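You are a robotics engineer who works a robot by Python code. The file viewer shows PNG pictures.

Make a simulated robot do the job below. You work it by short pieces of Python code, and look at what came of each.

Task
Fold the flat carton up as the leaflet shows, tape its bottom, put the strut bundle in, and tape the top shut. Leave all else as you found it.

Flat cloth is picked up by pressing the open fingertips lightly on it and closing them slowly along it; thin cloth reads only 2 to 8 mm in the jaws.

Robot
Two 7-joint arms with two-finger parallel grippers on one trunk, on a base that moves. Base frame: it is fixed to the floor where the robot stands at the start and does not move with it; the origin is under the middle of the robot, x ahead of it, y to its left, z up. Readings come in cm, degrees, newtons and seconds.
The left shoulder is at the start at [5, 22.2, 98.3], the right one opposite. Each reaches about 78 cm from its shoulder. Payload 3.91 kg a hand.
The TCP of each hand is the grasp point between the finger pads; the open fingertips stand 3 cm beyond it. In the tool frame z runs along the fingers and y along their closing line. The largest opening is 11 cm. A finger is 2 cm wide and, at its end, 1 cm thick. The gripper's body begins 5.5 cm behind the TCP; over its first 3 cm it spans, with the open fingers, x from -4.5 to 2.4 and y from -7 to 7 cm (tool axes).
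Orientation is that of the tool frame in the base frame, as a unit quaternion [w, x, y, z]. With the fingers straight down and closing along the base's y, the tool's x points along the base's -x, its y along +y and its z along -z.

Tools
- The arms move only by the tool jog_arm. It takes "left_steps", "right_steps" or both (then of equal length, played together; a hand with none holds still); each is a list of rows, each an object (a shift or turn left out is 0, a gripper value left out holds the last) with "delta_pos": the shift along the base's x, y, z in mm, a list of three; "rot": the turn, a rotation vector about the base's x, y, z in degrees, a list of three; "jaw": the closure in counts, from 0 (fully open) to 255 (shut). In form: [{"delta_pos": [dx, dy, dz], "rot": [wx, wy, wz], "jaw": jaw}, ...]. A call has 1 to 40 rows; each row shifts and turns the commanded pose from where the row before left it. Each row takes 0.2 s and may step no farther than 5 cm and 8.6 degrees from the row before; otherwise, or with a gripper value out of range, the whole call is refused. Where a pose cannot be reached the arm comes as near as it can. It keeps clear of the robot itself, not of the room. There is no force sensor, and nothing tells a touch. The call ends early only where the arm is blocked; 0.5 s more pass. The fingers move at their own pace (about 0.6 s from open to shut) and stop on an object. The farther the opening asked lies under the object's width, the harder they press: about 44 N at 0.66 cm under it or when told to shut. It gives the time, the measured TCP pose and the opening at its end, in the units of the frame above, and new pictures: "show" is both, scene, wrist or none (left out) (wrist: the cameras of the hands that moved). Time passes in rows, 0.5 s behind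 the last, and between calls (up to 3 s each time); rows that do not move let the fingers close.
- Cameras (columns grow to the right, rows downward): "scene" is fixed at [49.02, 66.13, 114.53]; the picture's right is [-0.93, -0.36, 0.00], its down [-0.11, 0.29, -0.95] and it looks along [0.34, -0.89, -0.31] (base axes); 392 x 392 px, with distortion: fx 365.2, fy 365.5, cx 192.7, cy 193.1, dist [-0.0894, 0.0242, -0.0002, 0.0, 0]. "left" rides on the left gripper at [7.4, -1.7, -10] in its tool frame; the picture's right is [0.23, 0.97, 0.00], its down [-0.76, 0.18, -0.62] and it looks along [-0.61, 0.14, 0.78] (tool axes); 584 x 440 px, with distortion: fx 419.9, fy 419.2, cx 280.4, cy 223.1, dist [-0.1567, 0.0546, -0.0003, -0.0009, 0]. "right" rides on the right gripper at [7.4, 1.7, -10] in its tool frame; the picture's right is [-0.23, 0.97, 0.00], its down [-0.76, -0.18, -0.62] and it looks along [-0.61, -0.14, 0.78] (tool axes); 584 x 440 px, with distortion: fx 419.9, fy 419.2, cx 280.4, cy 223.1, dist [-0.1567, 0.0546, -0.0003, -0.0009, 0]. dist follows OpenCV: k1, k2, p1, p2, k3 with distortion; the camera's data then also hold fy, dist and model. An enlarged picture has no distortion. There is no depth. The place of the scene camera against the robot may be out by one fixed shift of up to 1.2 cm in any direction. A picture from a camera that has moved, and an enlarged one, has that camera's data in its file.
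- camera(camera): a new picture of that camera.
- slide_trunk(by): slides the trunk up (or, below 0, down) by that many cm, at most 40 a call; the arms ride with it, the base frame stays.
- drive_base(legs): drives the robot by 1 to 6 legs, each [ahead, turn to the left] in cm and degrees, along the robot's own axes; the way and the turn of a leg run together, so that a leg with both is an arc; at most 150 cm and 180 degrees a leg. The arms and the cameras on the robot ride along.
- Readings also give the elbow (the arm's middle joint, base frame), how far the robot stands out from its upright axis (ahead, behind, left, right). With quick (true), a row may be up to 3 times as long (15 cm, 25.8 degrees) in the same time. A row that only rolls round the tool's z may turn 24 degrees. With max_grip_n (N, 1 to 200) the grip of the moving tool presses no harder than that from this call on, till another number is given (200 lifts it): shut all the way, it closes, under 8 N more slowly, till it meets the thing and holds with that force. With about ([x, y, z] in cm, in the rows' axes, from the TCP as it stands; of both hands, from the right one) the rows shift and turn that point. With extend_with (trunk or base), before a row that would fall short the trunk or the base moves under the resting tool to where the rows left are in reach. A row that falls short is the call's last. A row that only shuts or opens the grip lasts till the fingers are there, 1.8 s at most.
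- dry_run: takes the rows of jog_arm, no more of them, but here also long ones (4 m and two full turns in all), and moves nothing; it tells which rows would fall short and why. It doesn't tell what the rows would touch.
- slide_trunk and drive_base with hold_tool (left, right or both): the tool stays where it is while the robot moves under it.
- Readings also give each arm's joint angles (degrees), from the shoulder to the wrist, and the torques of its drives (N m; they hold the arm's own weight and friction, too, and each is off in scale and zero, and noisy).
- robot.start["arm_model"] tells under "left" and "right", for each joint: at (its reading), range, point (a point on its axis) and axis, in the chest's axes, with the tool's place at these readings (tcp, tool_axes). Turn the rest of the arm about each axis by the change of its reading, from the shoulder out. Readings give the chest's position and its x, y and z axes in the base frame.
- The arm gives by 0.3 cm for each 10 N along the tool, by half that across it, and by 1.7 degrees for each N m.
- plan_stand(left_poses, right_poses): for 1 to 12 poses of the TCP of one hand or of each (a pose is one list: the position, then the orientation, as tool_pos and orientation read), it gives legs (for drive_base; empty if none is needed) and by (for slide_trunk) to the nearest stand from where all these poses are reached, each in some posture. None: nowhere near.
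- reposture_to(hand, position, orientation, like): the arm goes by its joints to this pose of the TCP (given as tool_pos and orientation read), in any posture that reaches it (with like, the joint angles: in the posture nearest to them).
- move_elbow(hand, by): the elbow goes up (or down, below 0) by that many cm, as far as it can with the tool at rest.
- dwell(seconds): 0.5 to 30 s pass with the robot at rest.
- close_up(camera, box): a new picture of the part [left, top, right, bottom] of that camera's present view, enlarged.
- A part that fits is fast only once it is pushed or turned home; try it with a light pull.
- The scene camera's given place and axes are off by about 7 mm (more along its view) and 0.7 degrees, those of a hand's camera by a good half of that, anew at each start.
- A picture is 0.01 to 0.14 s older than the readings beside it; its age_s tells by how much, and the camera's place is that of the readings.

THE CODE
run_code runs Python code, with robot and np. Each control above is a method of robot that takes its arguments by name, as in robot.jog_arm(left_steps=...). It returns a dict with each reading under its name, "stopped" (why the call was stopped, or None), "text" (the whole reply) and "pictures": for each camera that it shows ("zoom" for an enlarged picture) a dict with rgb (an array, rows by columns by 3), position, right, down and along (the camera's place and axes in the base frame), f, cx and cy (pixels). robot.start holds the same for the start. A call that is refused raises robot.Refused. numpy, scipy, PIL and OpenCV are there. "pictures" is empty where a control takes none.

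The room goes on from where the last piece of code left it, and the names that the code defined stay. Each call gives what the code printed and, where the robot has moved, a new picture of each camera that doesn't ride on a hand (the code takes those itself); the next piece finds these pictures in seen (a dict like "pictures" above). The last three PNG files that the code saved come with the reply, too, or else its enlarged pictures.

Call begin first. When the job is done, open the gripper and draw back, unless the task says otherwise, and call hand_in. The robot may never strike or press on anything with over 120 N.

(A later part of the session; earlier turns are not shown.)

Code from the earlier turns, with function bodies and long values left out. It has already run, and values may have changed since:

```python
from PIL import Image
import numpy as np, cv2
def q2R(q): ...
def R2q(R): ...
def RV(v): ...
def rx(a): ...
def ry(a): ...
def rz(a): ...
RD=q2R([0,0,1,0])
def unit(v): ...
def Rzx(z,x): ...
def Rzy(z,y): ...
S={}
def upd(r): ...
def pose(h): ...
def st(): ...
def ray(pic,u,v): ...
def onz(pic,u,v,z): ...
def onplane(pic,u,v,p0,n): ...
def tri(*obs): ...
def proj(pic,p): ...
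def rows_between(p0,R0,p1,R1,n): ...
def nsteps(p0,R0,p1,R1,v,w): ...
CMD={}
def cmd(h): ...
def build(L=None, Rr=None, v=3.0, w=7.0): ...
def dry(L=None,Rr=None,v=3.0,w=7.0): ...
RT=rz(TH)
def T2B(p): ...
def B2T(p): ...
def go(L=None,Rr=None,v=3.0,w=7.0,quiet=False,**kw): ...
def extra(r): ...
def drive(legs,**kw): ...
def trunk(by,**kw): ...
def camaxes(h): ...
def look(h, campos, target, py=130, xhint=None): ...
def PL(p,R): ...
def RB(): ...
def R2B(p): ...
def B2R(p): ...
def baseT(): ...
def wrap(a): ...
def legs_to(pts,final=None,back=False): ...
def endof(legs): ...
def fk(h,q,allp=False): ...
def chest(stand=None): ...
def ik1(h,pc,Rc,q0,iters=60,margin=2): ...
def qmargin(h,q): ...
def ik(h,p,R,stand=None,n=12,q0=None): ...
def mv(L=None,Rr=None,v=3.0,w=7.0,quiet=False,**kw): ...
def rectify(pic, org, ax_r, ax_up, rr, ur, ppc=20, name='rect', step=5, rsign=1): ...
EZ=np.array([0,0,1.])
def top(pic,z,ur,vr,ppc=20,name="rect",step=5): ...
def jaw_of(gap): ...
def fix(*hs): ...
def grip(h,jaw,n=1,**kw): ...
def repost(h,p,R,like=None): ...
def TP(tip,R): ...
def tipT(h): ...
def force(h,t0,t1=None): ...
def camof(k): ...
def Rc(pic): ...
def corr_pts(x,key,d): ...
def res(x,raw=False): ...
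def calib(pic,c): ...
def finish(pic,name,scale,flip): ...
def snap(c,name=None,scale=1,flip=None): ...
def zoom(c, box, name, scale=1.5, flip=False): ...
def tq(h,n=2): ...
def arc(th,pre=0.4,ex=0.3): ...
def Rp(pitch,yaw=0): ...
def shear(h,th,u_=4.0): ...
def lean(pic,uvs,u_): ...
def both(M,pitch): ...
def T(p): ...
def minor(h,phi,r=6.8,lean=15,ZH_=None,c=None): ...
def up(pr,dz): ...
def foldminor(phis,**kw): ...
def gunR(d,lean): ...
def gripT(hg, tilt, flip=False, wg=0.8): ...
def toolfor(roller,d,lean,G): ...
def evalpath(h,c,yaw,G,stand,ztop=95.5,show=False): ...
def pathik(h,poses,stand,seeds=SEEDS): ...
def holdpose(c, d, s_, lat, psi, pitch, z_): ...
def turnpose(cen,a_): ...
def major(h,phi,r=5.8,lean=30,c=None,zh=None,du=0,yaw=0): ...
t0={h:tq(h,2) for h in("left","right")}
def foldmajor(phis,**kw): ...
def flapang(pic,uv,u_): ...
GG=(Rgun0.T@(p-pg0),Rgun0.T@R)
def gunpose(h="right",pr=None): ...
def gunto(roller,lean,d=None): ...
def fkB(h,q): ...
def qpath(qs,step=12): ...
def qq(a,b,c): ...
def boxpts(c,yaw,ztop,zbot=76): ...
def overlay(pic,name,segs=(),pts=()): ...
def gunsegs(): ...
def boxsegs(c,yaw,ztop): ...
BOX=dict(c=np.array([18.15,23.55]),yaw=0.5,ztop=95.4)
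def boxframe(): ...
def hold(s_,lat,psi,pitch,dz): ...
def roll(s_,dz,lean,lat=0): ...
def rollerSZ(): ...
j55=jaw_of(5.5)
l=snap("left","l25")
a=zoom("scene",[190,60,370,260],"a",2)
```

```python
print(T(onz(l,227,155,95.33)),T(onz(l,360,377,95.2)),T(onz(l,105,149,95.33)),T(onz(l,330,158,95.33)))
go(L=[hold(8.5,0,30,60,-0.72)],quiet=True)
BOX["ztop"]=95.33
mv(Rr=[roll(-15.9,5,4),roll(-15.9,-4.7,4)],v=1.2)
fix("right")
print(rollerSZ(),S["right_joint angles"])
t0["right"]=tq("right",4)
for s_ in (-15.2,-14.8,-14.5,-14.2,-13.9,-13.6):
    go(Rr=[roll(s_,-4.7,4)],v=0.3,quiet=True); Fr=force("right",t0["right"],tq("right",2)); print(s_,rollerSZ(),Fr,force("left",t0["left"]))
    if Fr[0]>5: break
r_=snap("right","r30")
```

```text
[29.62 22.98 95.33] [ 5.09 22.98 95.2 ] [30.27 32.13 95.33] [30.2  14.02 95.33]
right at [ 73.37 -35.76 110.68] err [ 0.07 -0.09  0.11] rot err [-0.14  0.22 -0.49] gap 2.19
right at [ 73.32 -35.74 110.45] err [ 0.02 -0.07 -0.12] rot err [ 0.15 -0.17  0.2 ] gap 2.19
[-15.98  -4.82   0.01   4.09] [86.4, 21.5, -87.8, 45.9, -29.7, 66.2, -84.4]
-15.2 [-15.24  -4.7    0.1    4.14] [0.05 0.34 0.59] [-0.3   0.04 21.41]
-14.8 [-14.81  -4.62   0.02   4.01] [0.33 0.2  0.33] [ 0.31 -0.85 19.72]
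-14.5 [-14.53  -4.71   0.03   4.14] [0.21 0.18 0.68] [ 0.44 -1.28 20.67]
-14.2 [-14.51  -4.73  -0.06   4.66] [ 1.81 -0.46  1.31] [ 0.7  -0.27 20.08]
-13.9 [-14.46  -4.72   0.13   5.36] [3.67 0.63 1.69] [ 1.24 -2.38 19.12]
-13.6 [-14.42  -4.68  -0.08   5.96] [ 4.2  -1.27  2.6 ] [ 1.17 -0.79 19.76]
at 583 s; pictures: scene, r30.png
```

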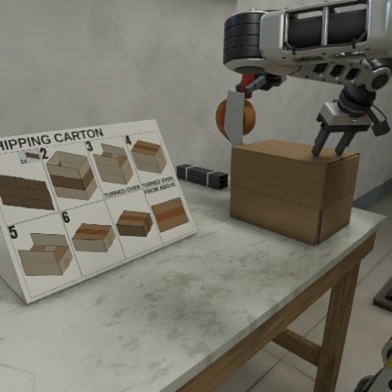

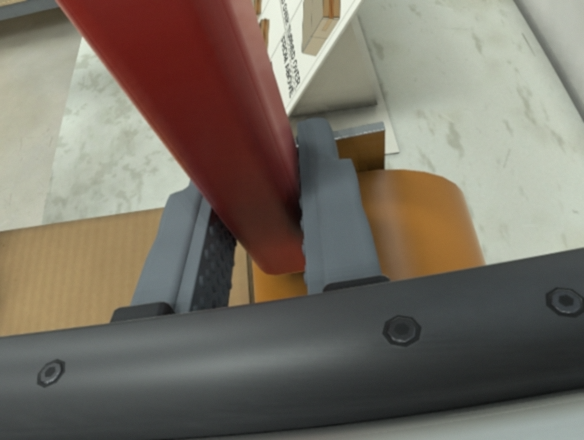

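```python
def step(s_,dz,lean,lat=0,v=0.4):
    ok=go(Rr=[roll(s_,dz,lean,lat)],v=v,w=3,quiet=True)
    Fr=force("right",t0["right"]); m=rollerSZ()
    print("cmd",np.array([s_,dz,lean]),"got",m,"dlean %.1f"%(m[3]-lean),"Fr",Fr.round(1),"Fl",force("left",t0["left"]).round(1),S["right_finger_gap"])
    if not ok: raise RuntimeError("stopped")
    return m,Fr
upd(robot.dwell(seconds=1))
for dz in (-4,-3,-2,-1): step(-13.65,dz,4)
l=snap("left","l25")
a=zoom("scene",[200,100,300,200],"a",1.6)
```

```text
cmd [-13.65  -4.     4.  ] got [-14.52  -4.12   0.13   5.88] dlean 1.9 Fr [ 3.7 -0.8  1. ] Fl [ 1.1 -0.9 19.3] 2.19
cmd [-13.65  -3.     4.  ] got [-14.49  -2.99   0.1    5.96] dlean 2.0 Fr [ 5.  -0.4  1.2] Fl [-0.6 -3.2 19.9] 2.19
cmd [-13.65  -2.     4.  ] got [-14.52  -2.16  -0.1    5.96] dlean 2.0 Fr [5.4 0.5 0.7] Fl [ 0.8 -2.2 19.8] 2.19
cmd [-13.65  -1.     4.  ] got [-14.42  -1.16   0.     5.69] dlean 1.7 Fr [ 1.6 -2.5  2.3] Fl [-0.5 -0.4 21.3] 2.19
at 587 s; pictures: scene, l25.png, a.png
```

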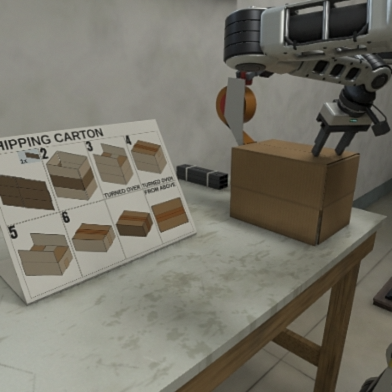

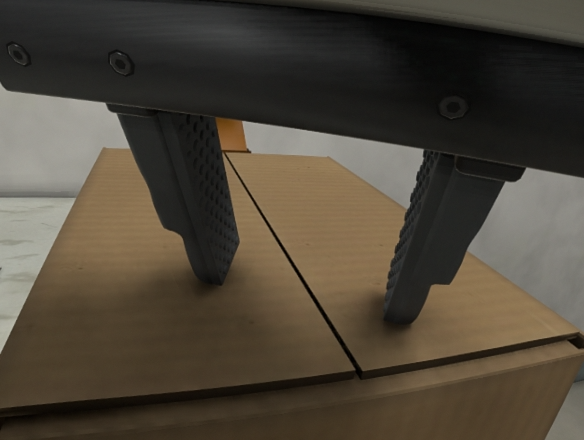

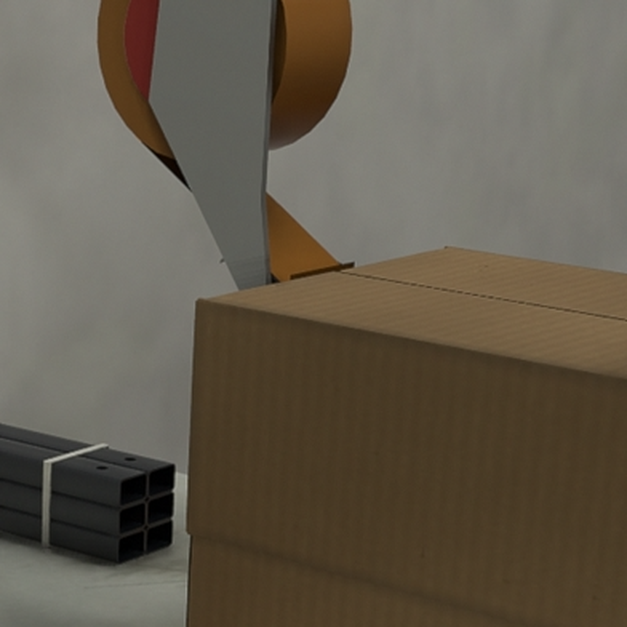

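```python
for s_,dz,ln in ((-13.7,-0.3,4),(-13.65,0.2,4),(-13.5,0.55,5),(-13.1,0.8,6),(-12.6,0.85,7),(-11.5,0.85,8),(-10,0.85,10)): step(s_,dz,ln,-0.1)
l=snap("left","l25")
a=zoom("scene",[220,105,300,185],"a",1.8)
```

```text
cmd [-13.7  -0.3   4. ] got [-14.47  -0.49  -0.14   5.83] dlean 1.8 Fr [ 2.  -1.8  1.7] Fl [-0.7 -0.5 21.1] 2.19
cmd [-13.65   0.2    4.  ] got [-14.36   0.23   0.03   5.4 ] dlean 1.4 Fr [ 3.2 -0.4  3. ] Fl [ 0.  -2.5 20.3] 2.19
cmd [-13.5    0.55   5.  ] got [-13.81   0.45  -0.09   5.92] dlean 0.9 Fr [2.6 1.9 3.1] Fl [ 1.1 -1.8 20. ] 2.19
cmd [-13.1   0.8   6. ] got [-13.6    0.6    0.1    7.36] dlean 1.4 Fr [2.7 0.6 3.6] Fl [-0.1 -0.2 21.3] 2.19
cmd [-12.6    0.85   7.  ] got [-13.47   1.01  -0.08   9.14] dlean 2.1 Fr [ 1.8 -1.5  8.1] Fl [ 0.4 -0.9 21. ] 2.19
cmd [-11.5    0.85   8.  ] got [-11.72   1.24   0.03   8.75] dlean 0.8 Fr [ 0.4  0.4 13.1] Fl [ 0.5 -0.5 19.5] 2.19
cmd [-10.     0.85  10.  ] got [-9.91  1.29  0.04 10.58] dlean 0.6 Fr [-3.4 -3.4 13.7] Fl [ 1.4 -1.4 19.2] 2.19
at 595 s; pictures: scene, l25.png, a.png
```

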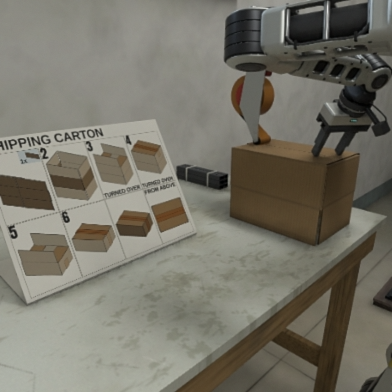

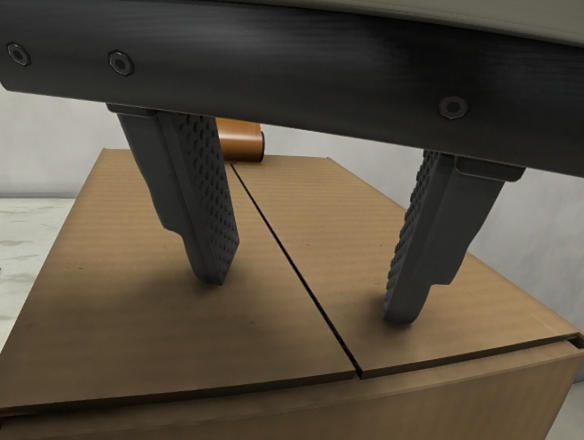

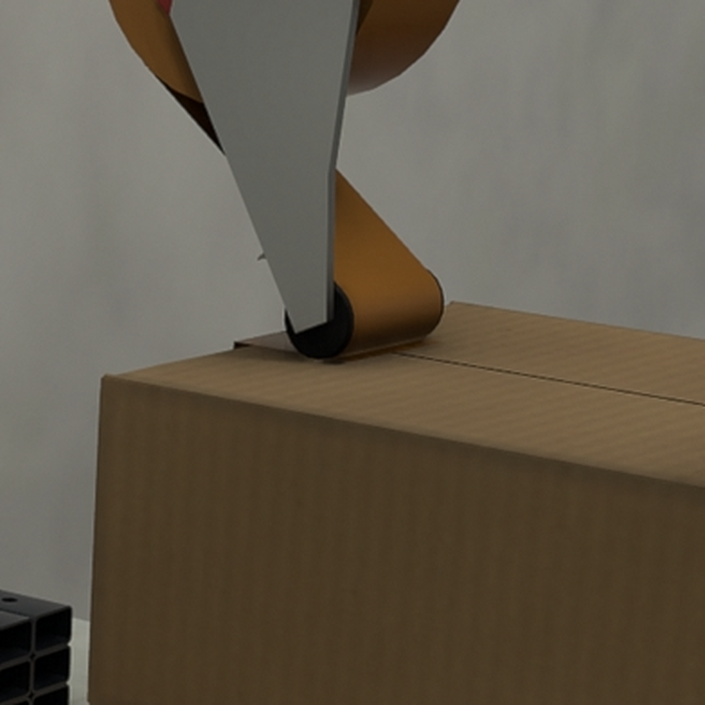

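```python
for s_,dz,ln in ((-8,0.95,11),(-5.5,0.95,12),(-3,0.95,13),(-0.5,0.95,14),(1.5,0.95,14)): step(s_,dz,ln,-0.15,v=0.6)
l=snap("left","l25")
a=zoom("scene",[220,60,360,200],"a",2)
```

```text
cmd [-8.    0.95 11.  ] got [-8.21  1.29 -0.01 11.89] dlean 0.9 Fr [-2.7 -3.1 15.7] Fl [ 1.5 -1.5 20.2] 2.19
cmd [-5.5   0.95 12.  ] got [-5.64  1.29  0.07 12.66] dlean 0.7 Fr [-3.2 -2.5 14.6] Fl [ 1.2 -2.3 20.7] 2.19
cmd [-3.    0.95 13.  ] got [-3.21  1.26 -0.08 13.74] dlean 0.7 Fr [-3.4 -3.8 17.4] Fl [ 1.3 -1.4 20.9] 2.19
cmd [-0.5   0.95 14.  ] got [-0.86  1.26  0.07 15.09] dlean 1.1 Fr [-5.  -5.9 19.6] Fl [ 0.6 -2.  19.7] 2.19
cmd [ 1.5   0.95 14.  ] got [ 1.37  1.28  0.06 14.74] dlean 0.7 Fr [-6.4 -9.8 20.3] Fl [ 0.2 -1.  20.9] 2.19
at 601 s; pictures: scene, l25.png, a.png
```

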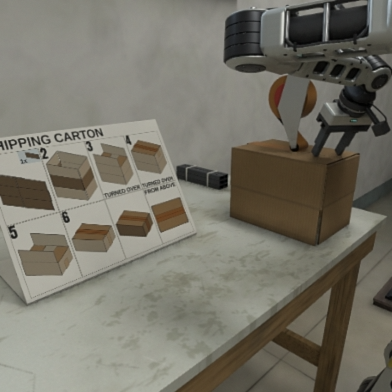

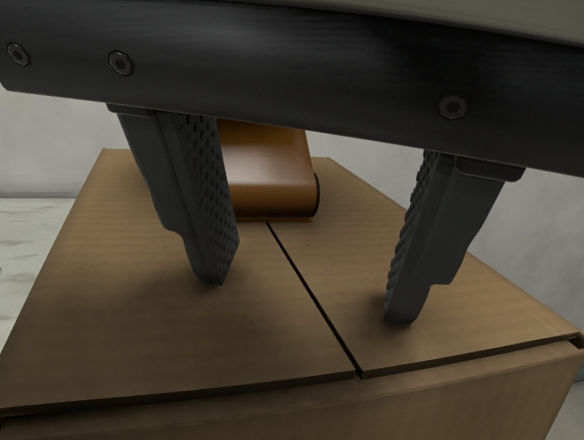

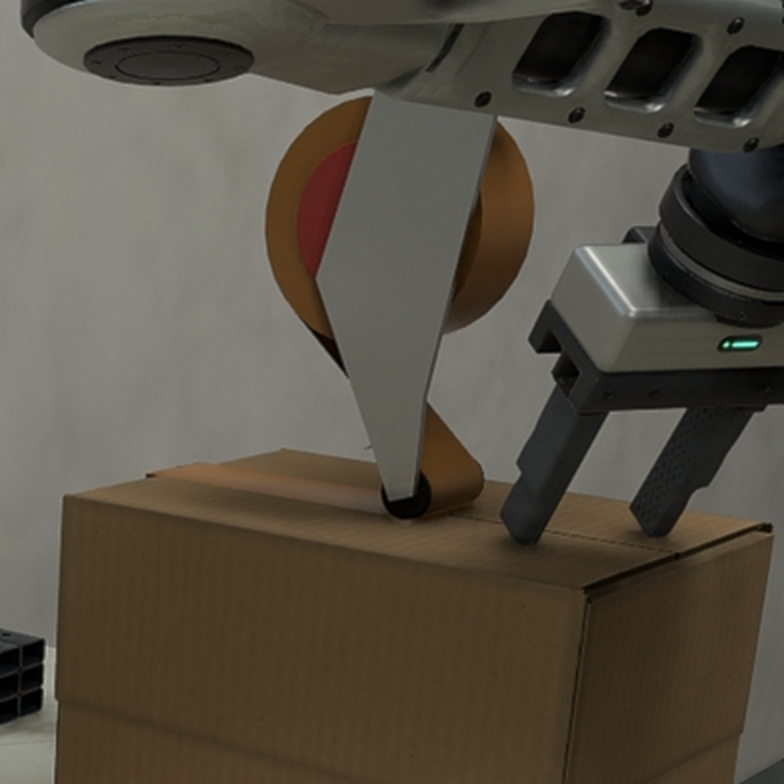

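```python
mv(L=[hold(8.5,0,30,60,1.5)],v=0.5)
mv(L=[hold(10,3,35,60,4),hold(8,14,65,50,6)+(jaw_of(4),)],v=1.5)
print(rollerSZ())
a=zoom("scene",[220,60,360,200],"a",2)
cm=CMD["right"]
drive([[-12,0]],hold_tool="right")
print(rollerSZ())
b=zoom("scene",[220,60,360,200],"b",2)
st()
```

```text
left at [ 48.52 -22.93  99.67] err [-0.05  0.13 -0.23] rot err [-0.3   0.12 -0.09] gap 5.46
left at [ 55.45  -9.73 104.05] err [-0.07  0.01 -0.19] rot err [-0.1   0.09  0.23] gap 3.96
[ 1.42  1.29  0.08 14.52]
base 8.92 -1.73 -23.7 table [-36.57  27.34] 0.6000000000000014 stopped None 
[ 1.29  1.27  0.02 14.  ]
left p [ 44.85  -4.7  104.01] x [-0.02  0.77 -0.64] y [ 1.    0.03 -0.  ] z [ 0.02 -0.64 -0.77] gap 3.96 
   q [92.6, 70.6, -100.3, 140.4, 79.4, -44.5, 8.1] el [44.7, 36.14, 121.7]
right p [ 54.36 -27.38 116.58] x [-0.03  0.47  0.88] y [ 0.89 -0.38  0.24] z [ 0.45  0.79 -0.41] gap 2.19 
   q [90.4, 41.8, -85.1, 87.2, -39.3, 48.1, -72.7] el [18.39, -50.72, 121.57]
t 608.3 base [8.92, -1.73, -23.7] chest [9.03, -2.23, 121.38] stopped None
at 608 s; pictures: scene, a.png, b.png
```

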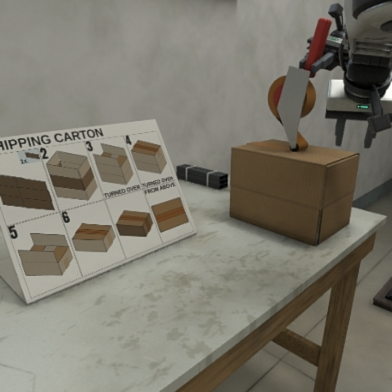

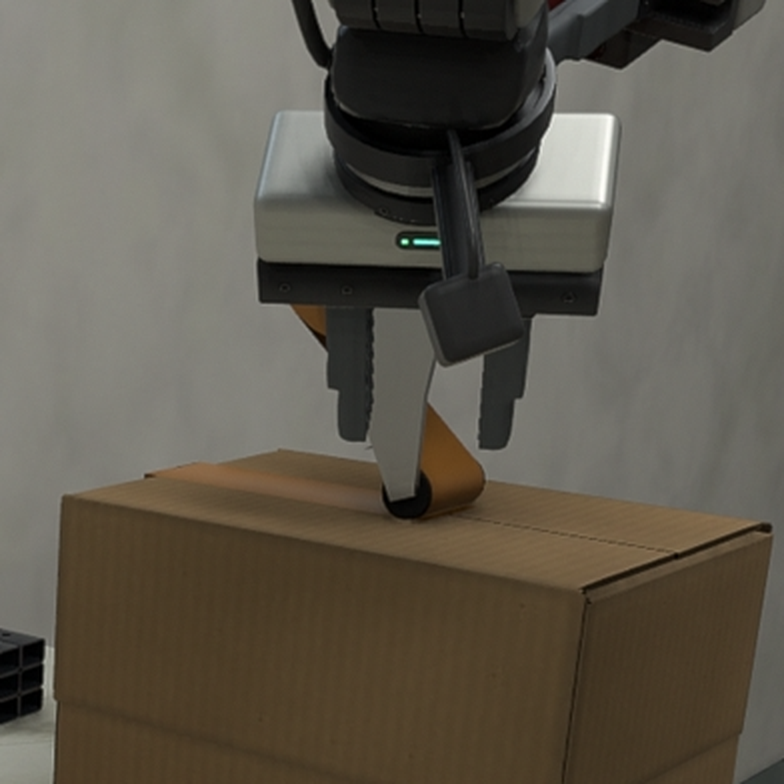

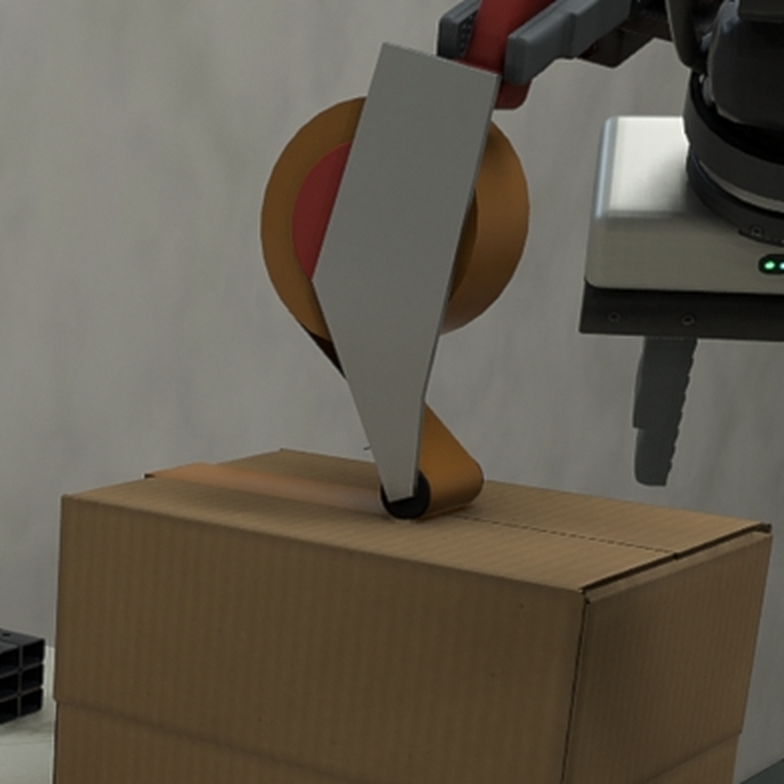

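```python
drive([[-12,0]],hold_tool="right")
print(rollerSZ())
mv(L=[hold(6,12,65,50,6),hold(3,6.9,65,50,1.5)],v=2)
fix("left")
t0["left"]=tq("left",3)
for dz in (0.3,0,-0.3,-0.6,-0.9):
    go(L=[hold(3,6.9,65,50,dz)],v=0.5,quiet=True); Fl=force("left",t0["left"]); print(dz,tipT("left"),Fl)
    if Fl[2]>12: break
print(rollerSZ())
l=snap("left","l25")
st()
c,d=boxframe()
dry(Rr=[roll(6,1,25),roll(12.9,1,48),roll(14.4,-1,54),roll(14.4,-5,54),roll(16,-5,20)])
```

```text
base -1.72 2.59 -24.5 table [-48.05  26.9 ] -0.1999999999999993 stopped None 
[ 1.14  1.27 -0.19 13.87]
left at [ 57.33 -18.24  99.78] err [0.1  0.01 0.04] rot err [0.05 0.24 0.18] gap 3.96
left at [ 57.02 -18.16  99.77] err [-0.21  0.09  0.03] rot err [ 0.24 -0.25 -0.24] gap 3.96
0.3 [14.96 30.41 96.25] [ 2.5  -2.02 -1.63]
0 [14.96 30.46 96.01] [ 2.53 -0.91  0.38]
-0.3 [14.96 30.46 95.99] [ 2.91 -0.48  3.81]
-0.6 [14.95 30.44 95.99] [-3.48  2.87 10.3 ]
-0.9 [14.95 30.46 96.01] [-0.39 -0.61 11.64]
[ 1.16  1.44  0.01 14.04]
left p [ 57.11 -18.13  98.28] x [-0.01  0.76 -0.65] y [1.   0.02 0.01] z [ 0.02 -0.65 -0.76] gap 3.97 
   q [82.0, 23.0, -91.0, 59.6, 109.6, -47.8, -38.4] el [41.17, 18.21, 116.21]
right p [ 54.45 -27.44 116.75] x [-0.03  0.47  0.88] y [ 0.89 -0.39  0.24] z [ 0.45  0.79 -0.41] gap 2.19 
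   q [91.1, 15.7, -79.7, 33.8, -36.4, 72.0, -88.7] el [17.72, -37.4, 120.87]
t 619.6 base [-1.74, 2.59, -24.5] chest [-1.75, 2.57, 120.36] stopped None
every row is in reach
at 620 s; pictures: scene, l25.png
```

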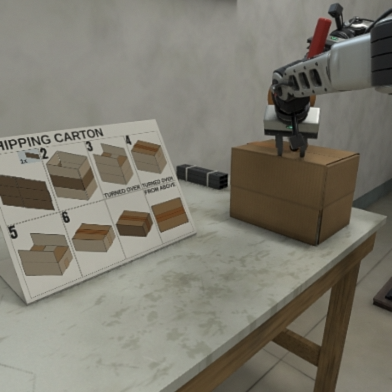

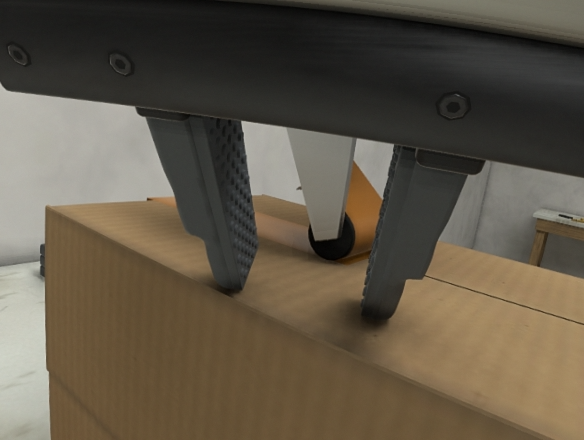

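```python
CMD.pop("right",None)
t0["right"]=tq("right",2)
for s_,dz,ln in ((1.4,0.95,14),(3.5,0.95,18),(6,0.9,25),(8.5,0.85,33),(11,0.8,42),(12.7,0.75,49)): step(s_,dz,ln,-0.15,v=0.6)
l=snap("left","l25")
a=zoom("scene",[240,80,392,232],"a",2)
```

```text
cmd [ 1.4   0.95 14.  ] got [ 1.4   1.26 -0.04 14.3 ] dlean 0.3 Fr [-0.8  0.8  8.4] Fl [-0.4  0.1 11.7] 2.19
cmd [ 3.5   0.95 18.  ] got [ 3.22  1.15 -0.42 18.72] dlean 0.7 Fr [-0.5  0.1  9.4] Fl [ 0.2 -0.2 10.6] 2.19
cmd [ 6.   0.9 25. ] got [ 5.75  1.16 -0.18 26.1 ] dlean 1.1 Fr [-3.  -0.9 12.9] Fl [ 0.5  0.1 10.6] 2.19
cmd [ 8.5   0.85 33.  ] got [ 7.97  1.22 -0.32 34.82] dlean 1.8 Fr [-4.6 -2.7 13.8] Fl [-0.3 -0.3 11.3] 2.19
cmd [11.   0.8 42. ] got [10.53  1.21 -0.3  43.37] dlean 1.4 Fr [-3.3 -1.9 15.4] Fl [ 2.5 -1.4  9.7] 2.19
cmd [12.7   0.75 49.  ] got [12.33  1.22 -0.28 50.22] dlean 1.2 Fr [-4.5 -6.7 18.5] Fl [ 1.4 -0.8 10.6] 2.19
at 631 s; pictures: scene, l25.png, a.png
```

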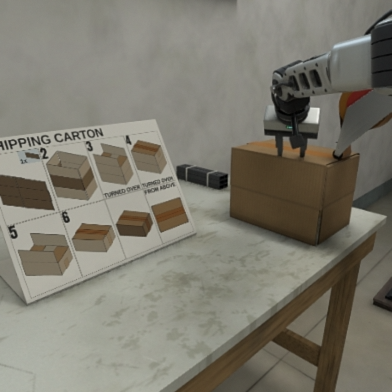

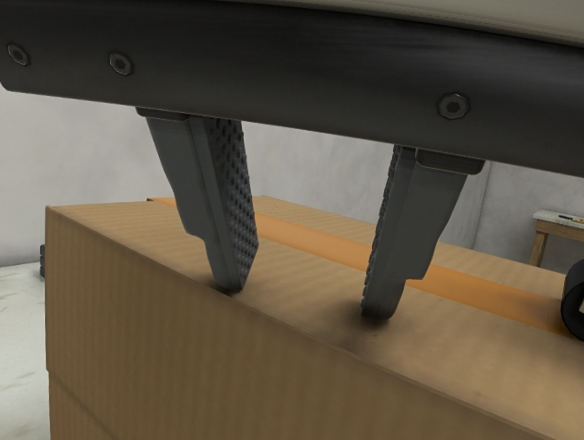

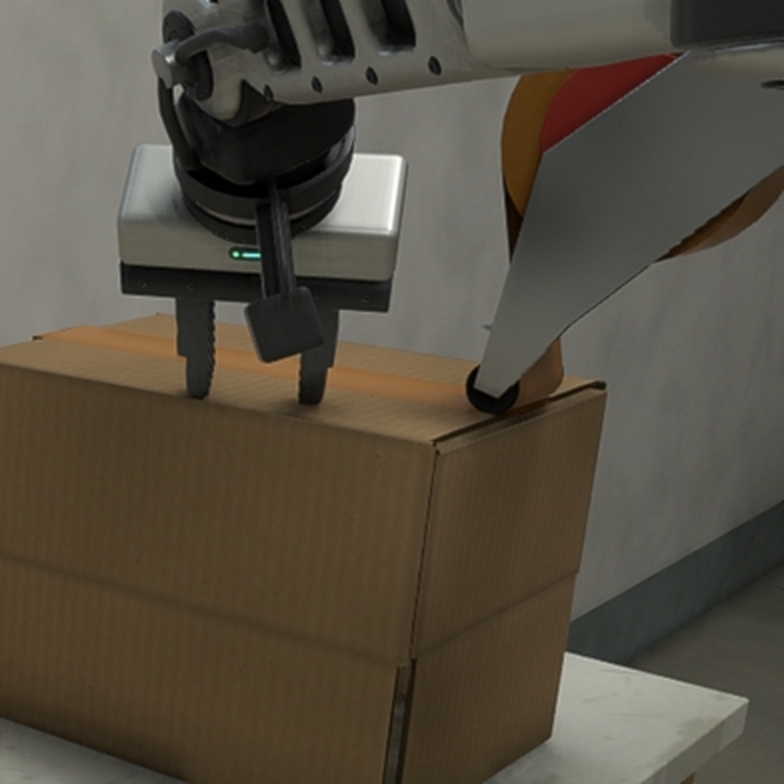

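```python
for s_,dz,ln in ((13.15,0.75,52),(13.55,0.52,54),(13.85,0.2,56),(13.95,-0.3,57),(13.9,-1.3,57)): step(s_,dz,ln,-0.15,v=0.3)
a=zoom("scene",[290,110,380,200],"a",1.8)
for s_,dz,ln in ((13.9,-2.5,57),(13.9,-3.7,57),(13.9,-4.7,57)): step(s_,dz,ln,-0.15,v=0.4)
b=zoom("scene",[290,120,380,210],"b",1.8)
```

```text
cmd [13.15  0.75 52.  ] got [12.55  1.35 -0.39 53.66] dlean 1.7 Fr [-0.2 -2.1 20.1] Fl [ 1.2 -0.6 10.4] 2.19
cmd [13.55  0.52 54.  ] got [13.02  1.24 -0.32 56.05] dlean 2.0 Fr [ 3.  -0.3 23.4] Fl [ 1.1 -0.5 10.3] 2.19
cmd [13.85  0.2  56.  ] got [13.35  1.18 -0.35 58.43] dlean 2.4 Fr [ 4.1  2.  25.6] Fl [ 0.4  0.4 10.8] 2.2
cmd [13.95 -0.3  57.  ] got [13.94  0.56 -0.23 58.34] dlean 1.3 Fr [ 3.3 10.2 25.5] Fl [ 3.7 -0.1  9.3] 2.19
cmd [13.9 -1.3 57. ] got [13.86  0.39 -0.04 59.84] dlean 2.8 Fr [ 1.7 13.9 33.2] Fl [ 6.3 -0.6  8.7] 2.19
cmd [13.9 -2.5 57. ] got [13.88 -0.49  0.38 60.57] dlean 3.6 Fr [ 2.  13.8 35.2] Fl [ 8.7 -0.7  7.5] 2.3
cmd [13.9 -3.7 57. ] got [13.82 -1.7   0.49 60.83] dlean 3.8 Fr [ 4.3 16.4 32.2] Fl [4.6 1.7 9.6] 2.51
cmd [13.9 -4.7 57. ] got [13.74 -2.41  0.49 61.15] dlean 4.1 Fr [ 5.5 17.5 32.1] Fl [5.3 0.9 9.4] 2.62
at 639 s; pictures: scene, a.png, b.png
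```

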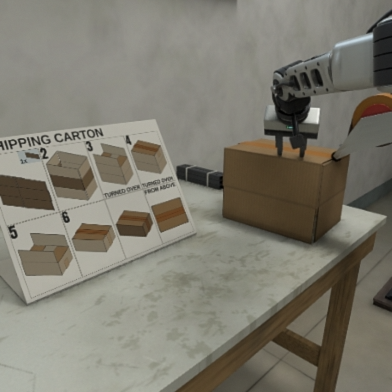

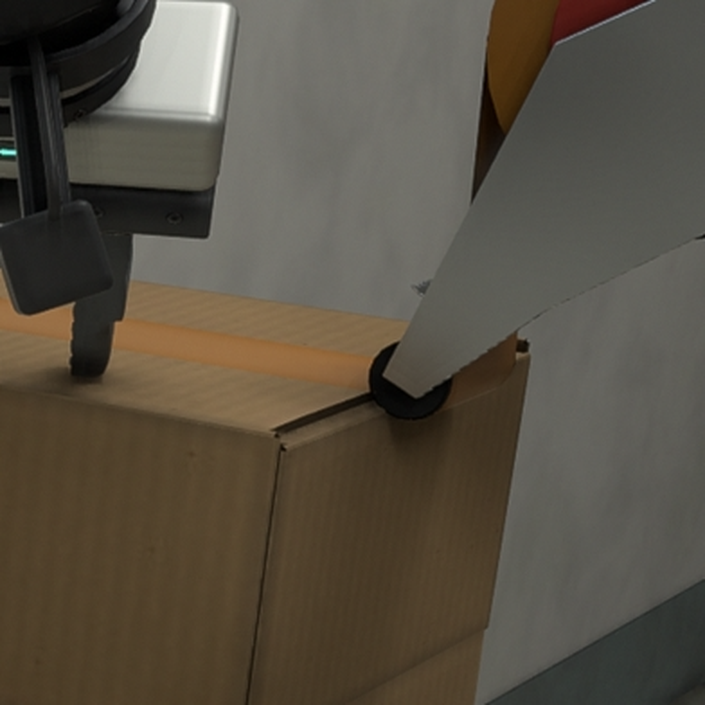

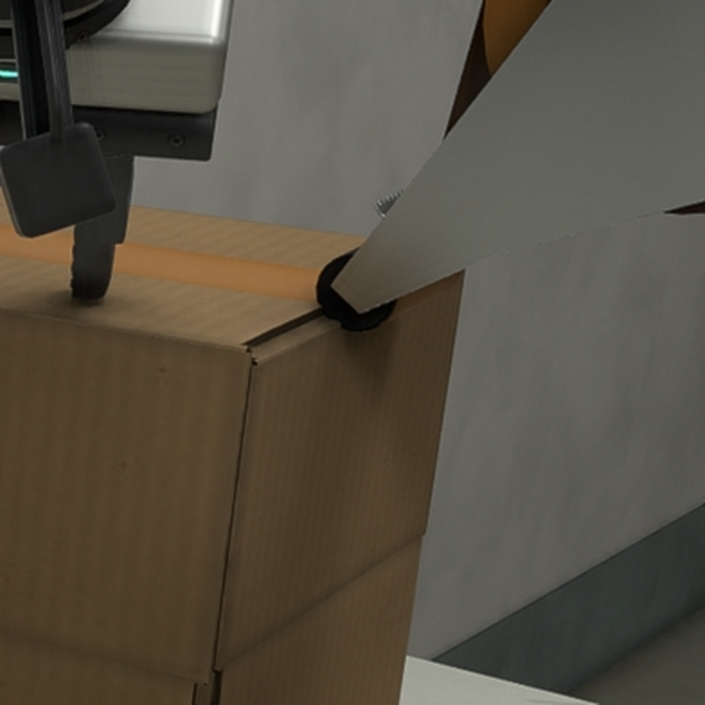

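```python
for s_,dz,ln in ((13.7,-3.5,57),(13.5,-2.3,57),(13.2,-1.2,57),(13.0,-0.3,57)): step(s_,dz,ln,-0.15,v=0.4)
l=snap("left","l25"); r_=snap("right","r30")
a=zoom("scene",[210,100,380,270],"a",2)
overlay(a,"a",gunsegs())
```

```text
cmd [13.7 -3.5 57. ] got [13.83 -2.37  0.37 59.15] dlean 2.1 Fr [ 6.2 18.  23. ] Fl [ 7.5 -1.8  7.9] 2.62
cmd [13.5 -2.3 57. ] got [13.39 -1.72  0.09 58.34] dlean 1.3 Fr [ 7.1 11.8 19.1] Fl [ 4.  -1.   9.7] 2.54
cmd [13.2 -1.2 57. ] got [13.31 -1.46 -0.27 56.4 ] dlean -0.6 Fr [4.7 3.3 7.8] Fl [ 1.2 -0.3 11.4] 2.2
cmd [13.  -0.3 57. ] got [13.12 -0.46 -0.31 56.81] dlean -0.2 Fr [5.3 3.4 8.4] Fl [-0.5  0.6 12.2] 2.2
at 644 s; pictures: scene, l25.png, r30.png, a.png
```

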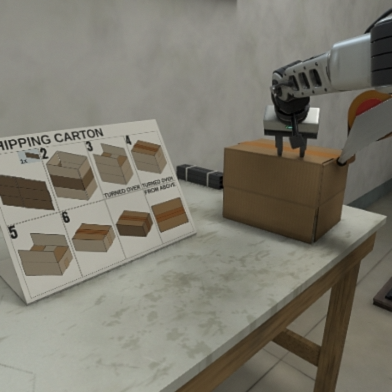

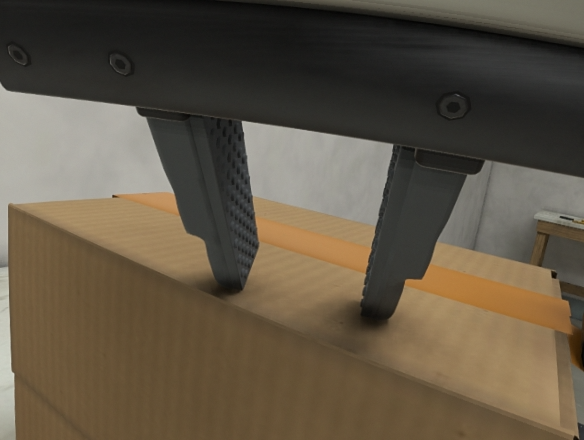

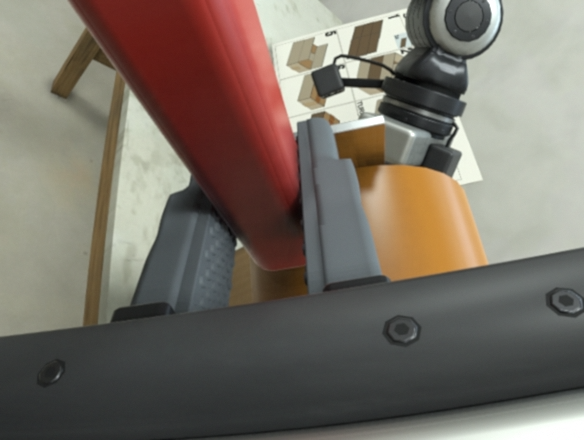

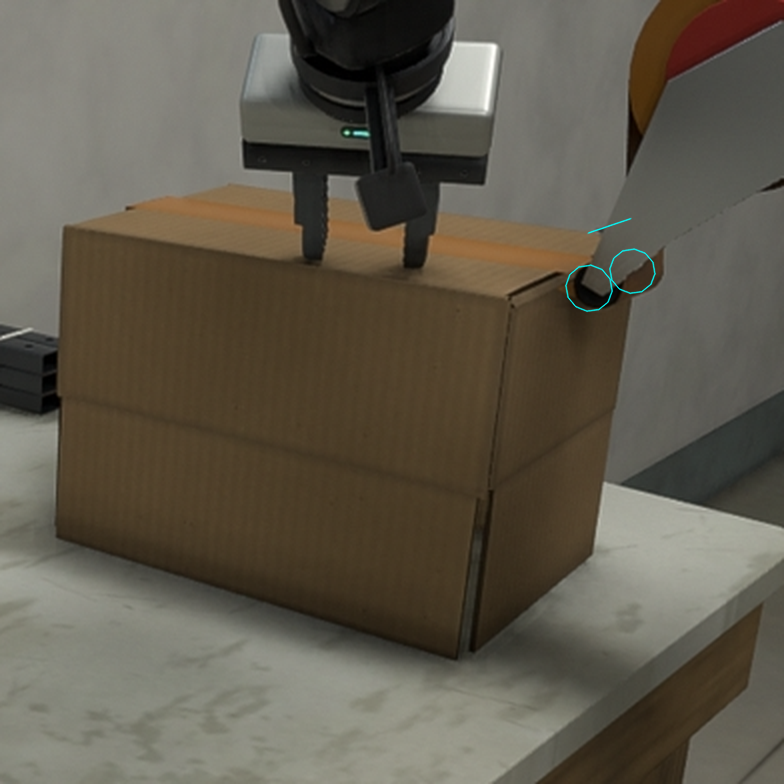

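```python
a=zoom("scene",[210,100,380,270],"a",2)
print("LF top",T(onz(a,64,226,95.2)),"LN top",T(onz(a,510,298,95.2)))
print("LF bot",T(onz(a,56,538,76)),"LN bot",T(onz(a,458,659,76)),T(onz(a,473,652,76)),"RN bot",T(onz(a,593,555,76)))
print("left cam LF",T(onz(l,9,204,95.2)),"LN",T(onz(l,577,437,95.2)),"RN",T(onz(l,555,270,95.3)))
b=zoom("scene",[320,135,370,185],"b",1.8)
overlay(b,"b",gunsegs())
```

```text
LF top [32.   34.43 95.2 ] LN top [ 6.14 32.   95.2 ]
LF bot [31.65 34.59 76.  ] LN bot [ 6.45 32.14 76.  ] [ 6.3  30.83 76.  ] RN bot [ 7.53 13.52 76.  ]
left cam LF [32.62 33.98 95.2 ] LN [ 6.13 31.63 95.2 ] RN [ 7.79 13.15 95.3 ]
at 644 s; pictures: a.png, b.png
```

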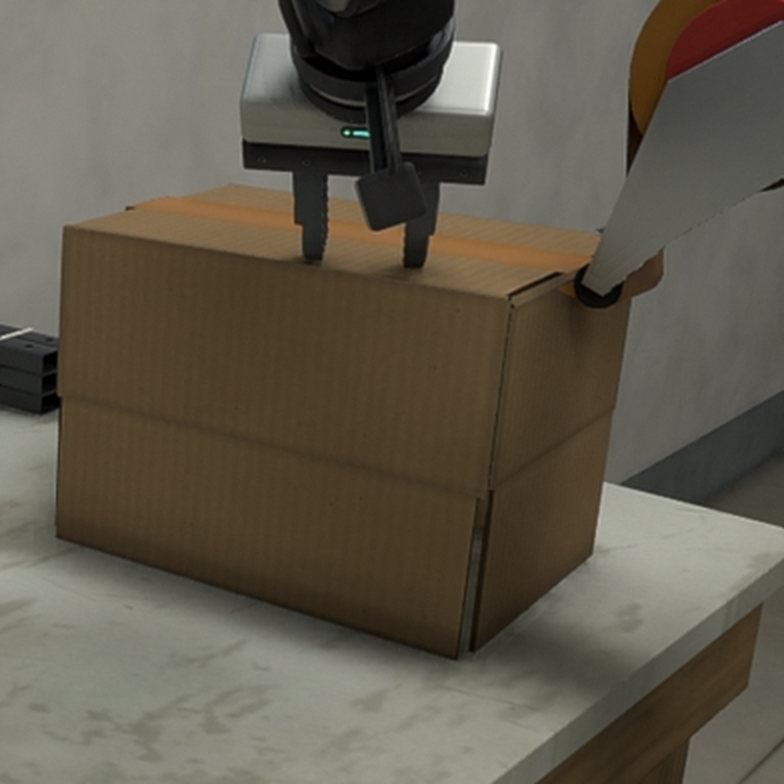

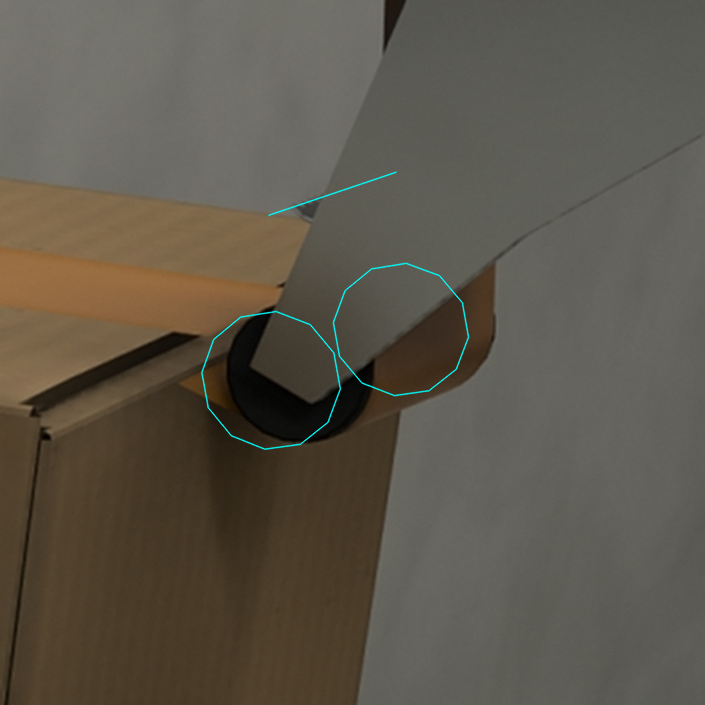

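```python
GG=(GG[0]-np.array([0.42,0,0]),GG[1])
BOX.update(c=np.array([20.05,23.85]),yaw=5.2)
print(rollerSZ())
CMD.pop("right")
go(L=[(CMD["left"][0]-[0,0,0.25],CMD["left"][1])],quiet=True)
step(15.25,-0.7,57,0.1,v=0.3); step(15.0,-1.3,57,0.0,v=0.3)
t0["right"]=tq("right",3)
for s_ in (14.7,14.45,14.2,14.0,13.8):
    m,Fr=step(s_,-1.3,57,0,v=0.3)
    if m[0]-s_>0.3: break
b=zoom("scene",[310,130,370,190],"b",1.8)
```

```text
[15.37 -0.23  0.66 56.5 ]
cmd [15.25 -0.7  57.  ] got [15.03 -0.62  0.13 56.85] dlean -0.1 Fr [ -7.4 -18.8  15.1] Fl [ 0.1  0.1 15.3] 2.2
cmd [15.  -1.3 57. ] got [14.84 -1.16 -0.15 56.87] dlean -0.1 Fr [ -7.2 -18.9  15.8] Fl [-0.9  0.8 16. ] 2.2
cmd [14.7 -1.3 57. ] got [14.73 -1.34  0.01 56.46] dlean -0.5 Fr [-2.9 -1.  -0.9] Fl [-0.7  0.5 15.7] 2.2
cmd [14.45 -1.3  57.  ] got [14.67 -1.44  0.26 55.83] dlean -1.2 Fr [-5.   0.  -2.1] Fl [ 2.  -0.6 14. ] 2.2
cmd [14.2 -1.3 57. ] got [14.66 -1.64  0.36 55.35] dlean -1.6 Fr [-7.1  1.1 -3.3] Fl [ 1.8 -0.3 14.9] 2.2
at 650 s; pictures: scene, b.png
```

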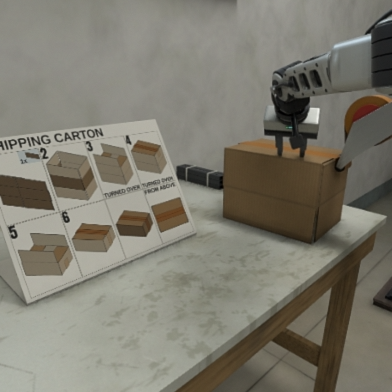

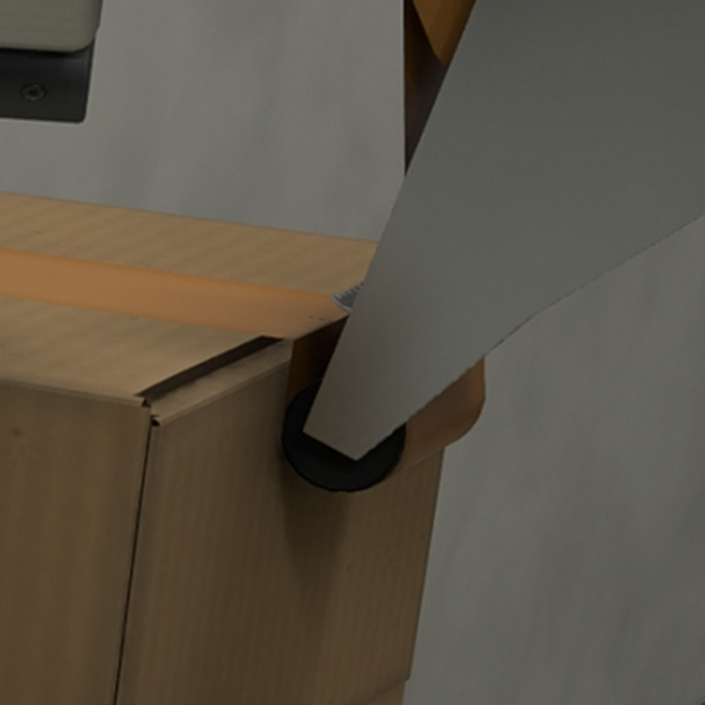

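```python
for dz in (-1.9,-2.6,-3.4,-4.2,-4.9):
    m,Fr=step(14.3,dz,58,0,v=0.35)
    if abs(m[1]-dz)>0.8: print("stuck"); break
b=zoom("scene",[305,135,370,200],"b",1.8)
```

```text
cmd [14.3 -1.9 58. ] got [14.68 -2.21  0.2  56.52] dlean -1.5 Fr [-4.   4.7 -3.8] Fl [ 3.3 -1.1 14.1] 2.2
cmd [14.3 -2.6 58. ] got [14.58 -2.84  0.24 56.69] dlean -1.3 Fr [-2.9  4.3 -4.2] Fl [ 3.  -1.2 14. ] 2.2
cmd [14.3 -3.4 58. ] got [14.64 -3.64  0.3  56.52] dlean -1.5 Fr [-2.7  4.4 -4.7] Fl [ 2.4 -0.4 13.7] 2.2
cmd [14.3 -4.2 58. ] got [14.51 -4.41  0.3  56.97] dlean -1.0 Fr [ 0.2  8.9 -4.7] Fl [ 3.6 -1.  13. ] 2.2
cmd [14.3 -4.9 58. ] got [14.65 -5.26  0.21 56.62] dlean -1.4 Fr [-1.   6.8 -4.8] Fl [ 0.9 -0.2 14.5] 2.2
at 654 s; pictures: scene, b.png
```

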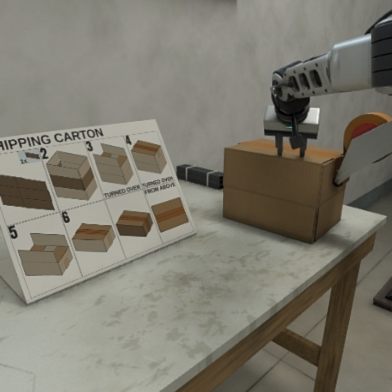

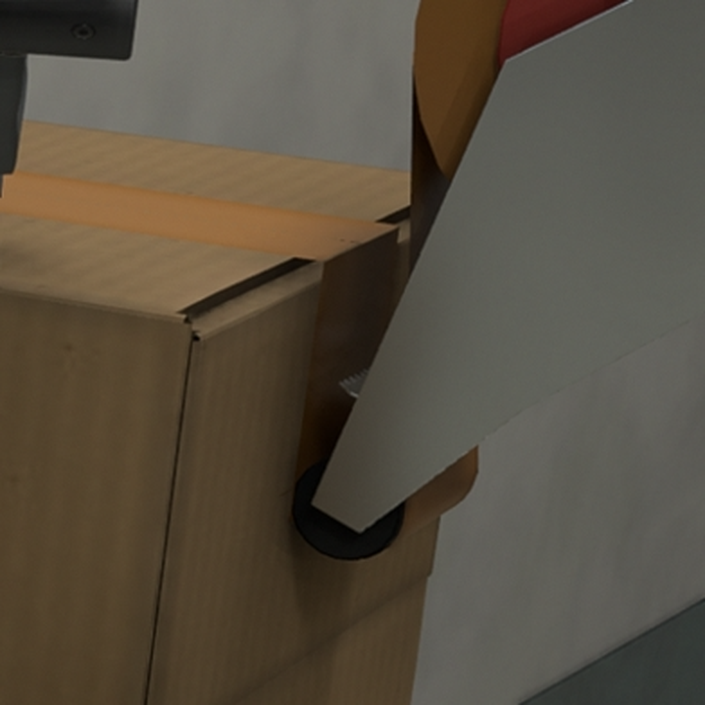

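```python
for dz in (-5.7,-6.5): step(14.3,dz,58,0,v=0.35)
step(14.3,-6.5,53,0); step(14.3,-6.5,48,0)
a=zoom("scene",[305,135,370,200],"a",1.6)
step(14.3,-6.5,44,0)
b=zoom("scene",[305,135,370,200],"b",1.6)
step(14.35,-6.5,40,0)
c_=zoom("scene",[305,135,370,200],"c",1.6)
```

```text
cmd [14.3 -5.7 58. ] got [14.52 -6.06  0.18 56.79] dlean -1.2 Fr [-1.5  6.7 -5.6] Fl [ 2.2 -0.6 14.7] 2.2
cmd [14.3 -6.5 58. ] got [14.61 -6.84  0.14 56.68] dlean -1.3 Fr [ 0.4  9.3 -7. ] Fl [ 2.8 -0.7 14.2] 2.2
cmd [14.3 -6.5 53. ] got [14.64 -6.87 -0.07 51.65] dlean -1.3 Fr [-5.6  1.6 -5.5] Fl [ 1.2 -0.8 14.7] 2.2
cmd [14.3 -6.5 48. ] got [14.48 -6.73  0.09 46.46] dlean -1.5 Fr [-4.3  5.2 -5.8] Fl [-0.7  1.9 15.3] 2.2
cmd [14.3 -6.5 44. ] got [14.5  -6.73  0.   43.01] dlean -1.0 Fr [-6.4  2.7 -5.8] Fl [ 3.3 -0.6 13.7] 2.2
cmd [14.35 -6.5  40.  ] got [14.86 -6.51  0.15 38.75] dlean -1.2 Fr [-13.4  -0.9  -0.2] Fl [ 1.9  3.7 15. ] 2.2
at 662 s; pictures: scene, a.png, b.png, c.png
```

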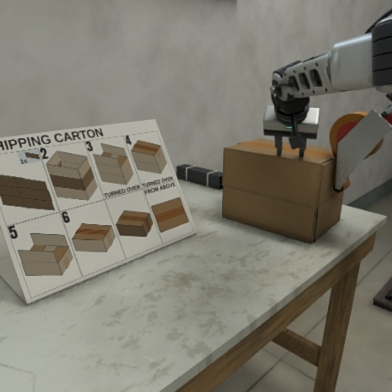

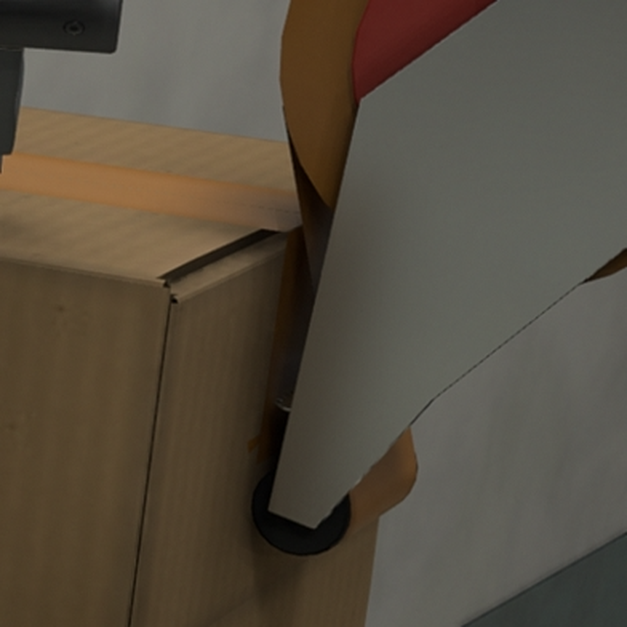

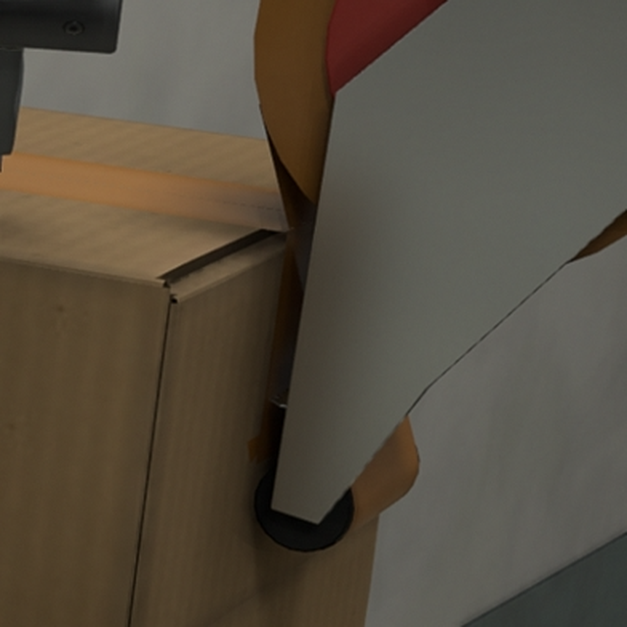

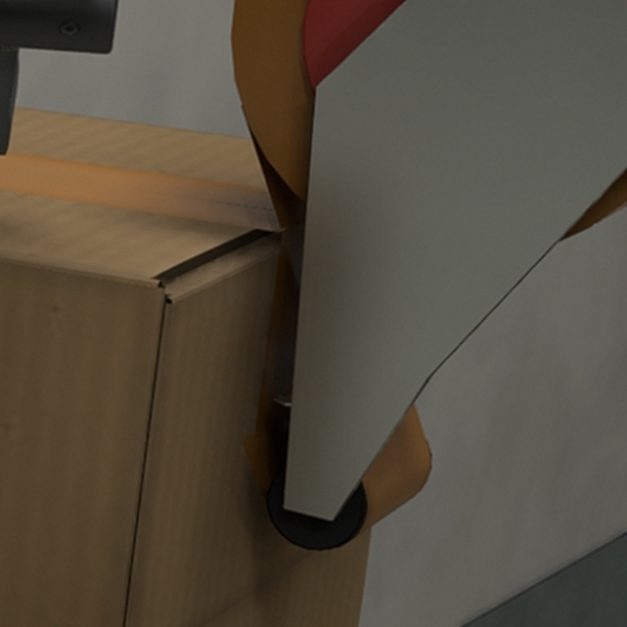

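```python
go(L=[(CMD["left"][0]-[0,0,0.3],CMD["left"][1])],quiet=True)
step(14.6,-6.5,36,0)
a=zoom("scene",[315,155,360,200],"a",1.6)
step(14.75,-6.4,32,0)
b=zoom("scene",[315,155,360,200],"b",1.6)
step(14.9,-6.2,28,0)
c_=zoom("scene",[315,155,360,200],"c",1.6)
```

```text
cmd [14.6 -6.5 36. ] got [15.31 -6.38  0.26 34.72] dlean -1.3 Fr [-12.8   3.2   0.5] Fl [ 4.   2.4 17. ] 2.2
cmd [14.75 -6.4  32.  ] got [15.65 -6.24  0.34 30.71] dlean -1.3 Fr [-15.    3.3  -0.1] Fl [ 5.5  1.4 16.1] 2.21
cmd [14.9 -6.2 28. ] got [15.97 -5.86  0.36 26.03] dlean -2.0 Fr [-16.4   4.2   1.4] Fl [ 3.8  1.9 16.8] 2.23
at 665 s; pictures: scene, a.png, b.png, c.png
```

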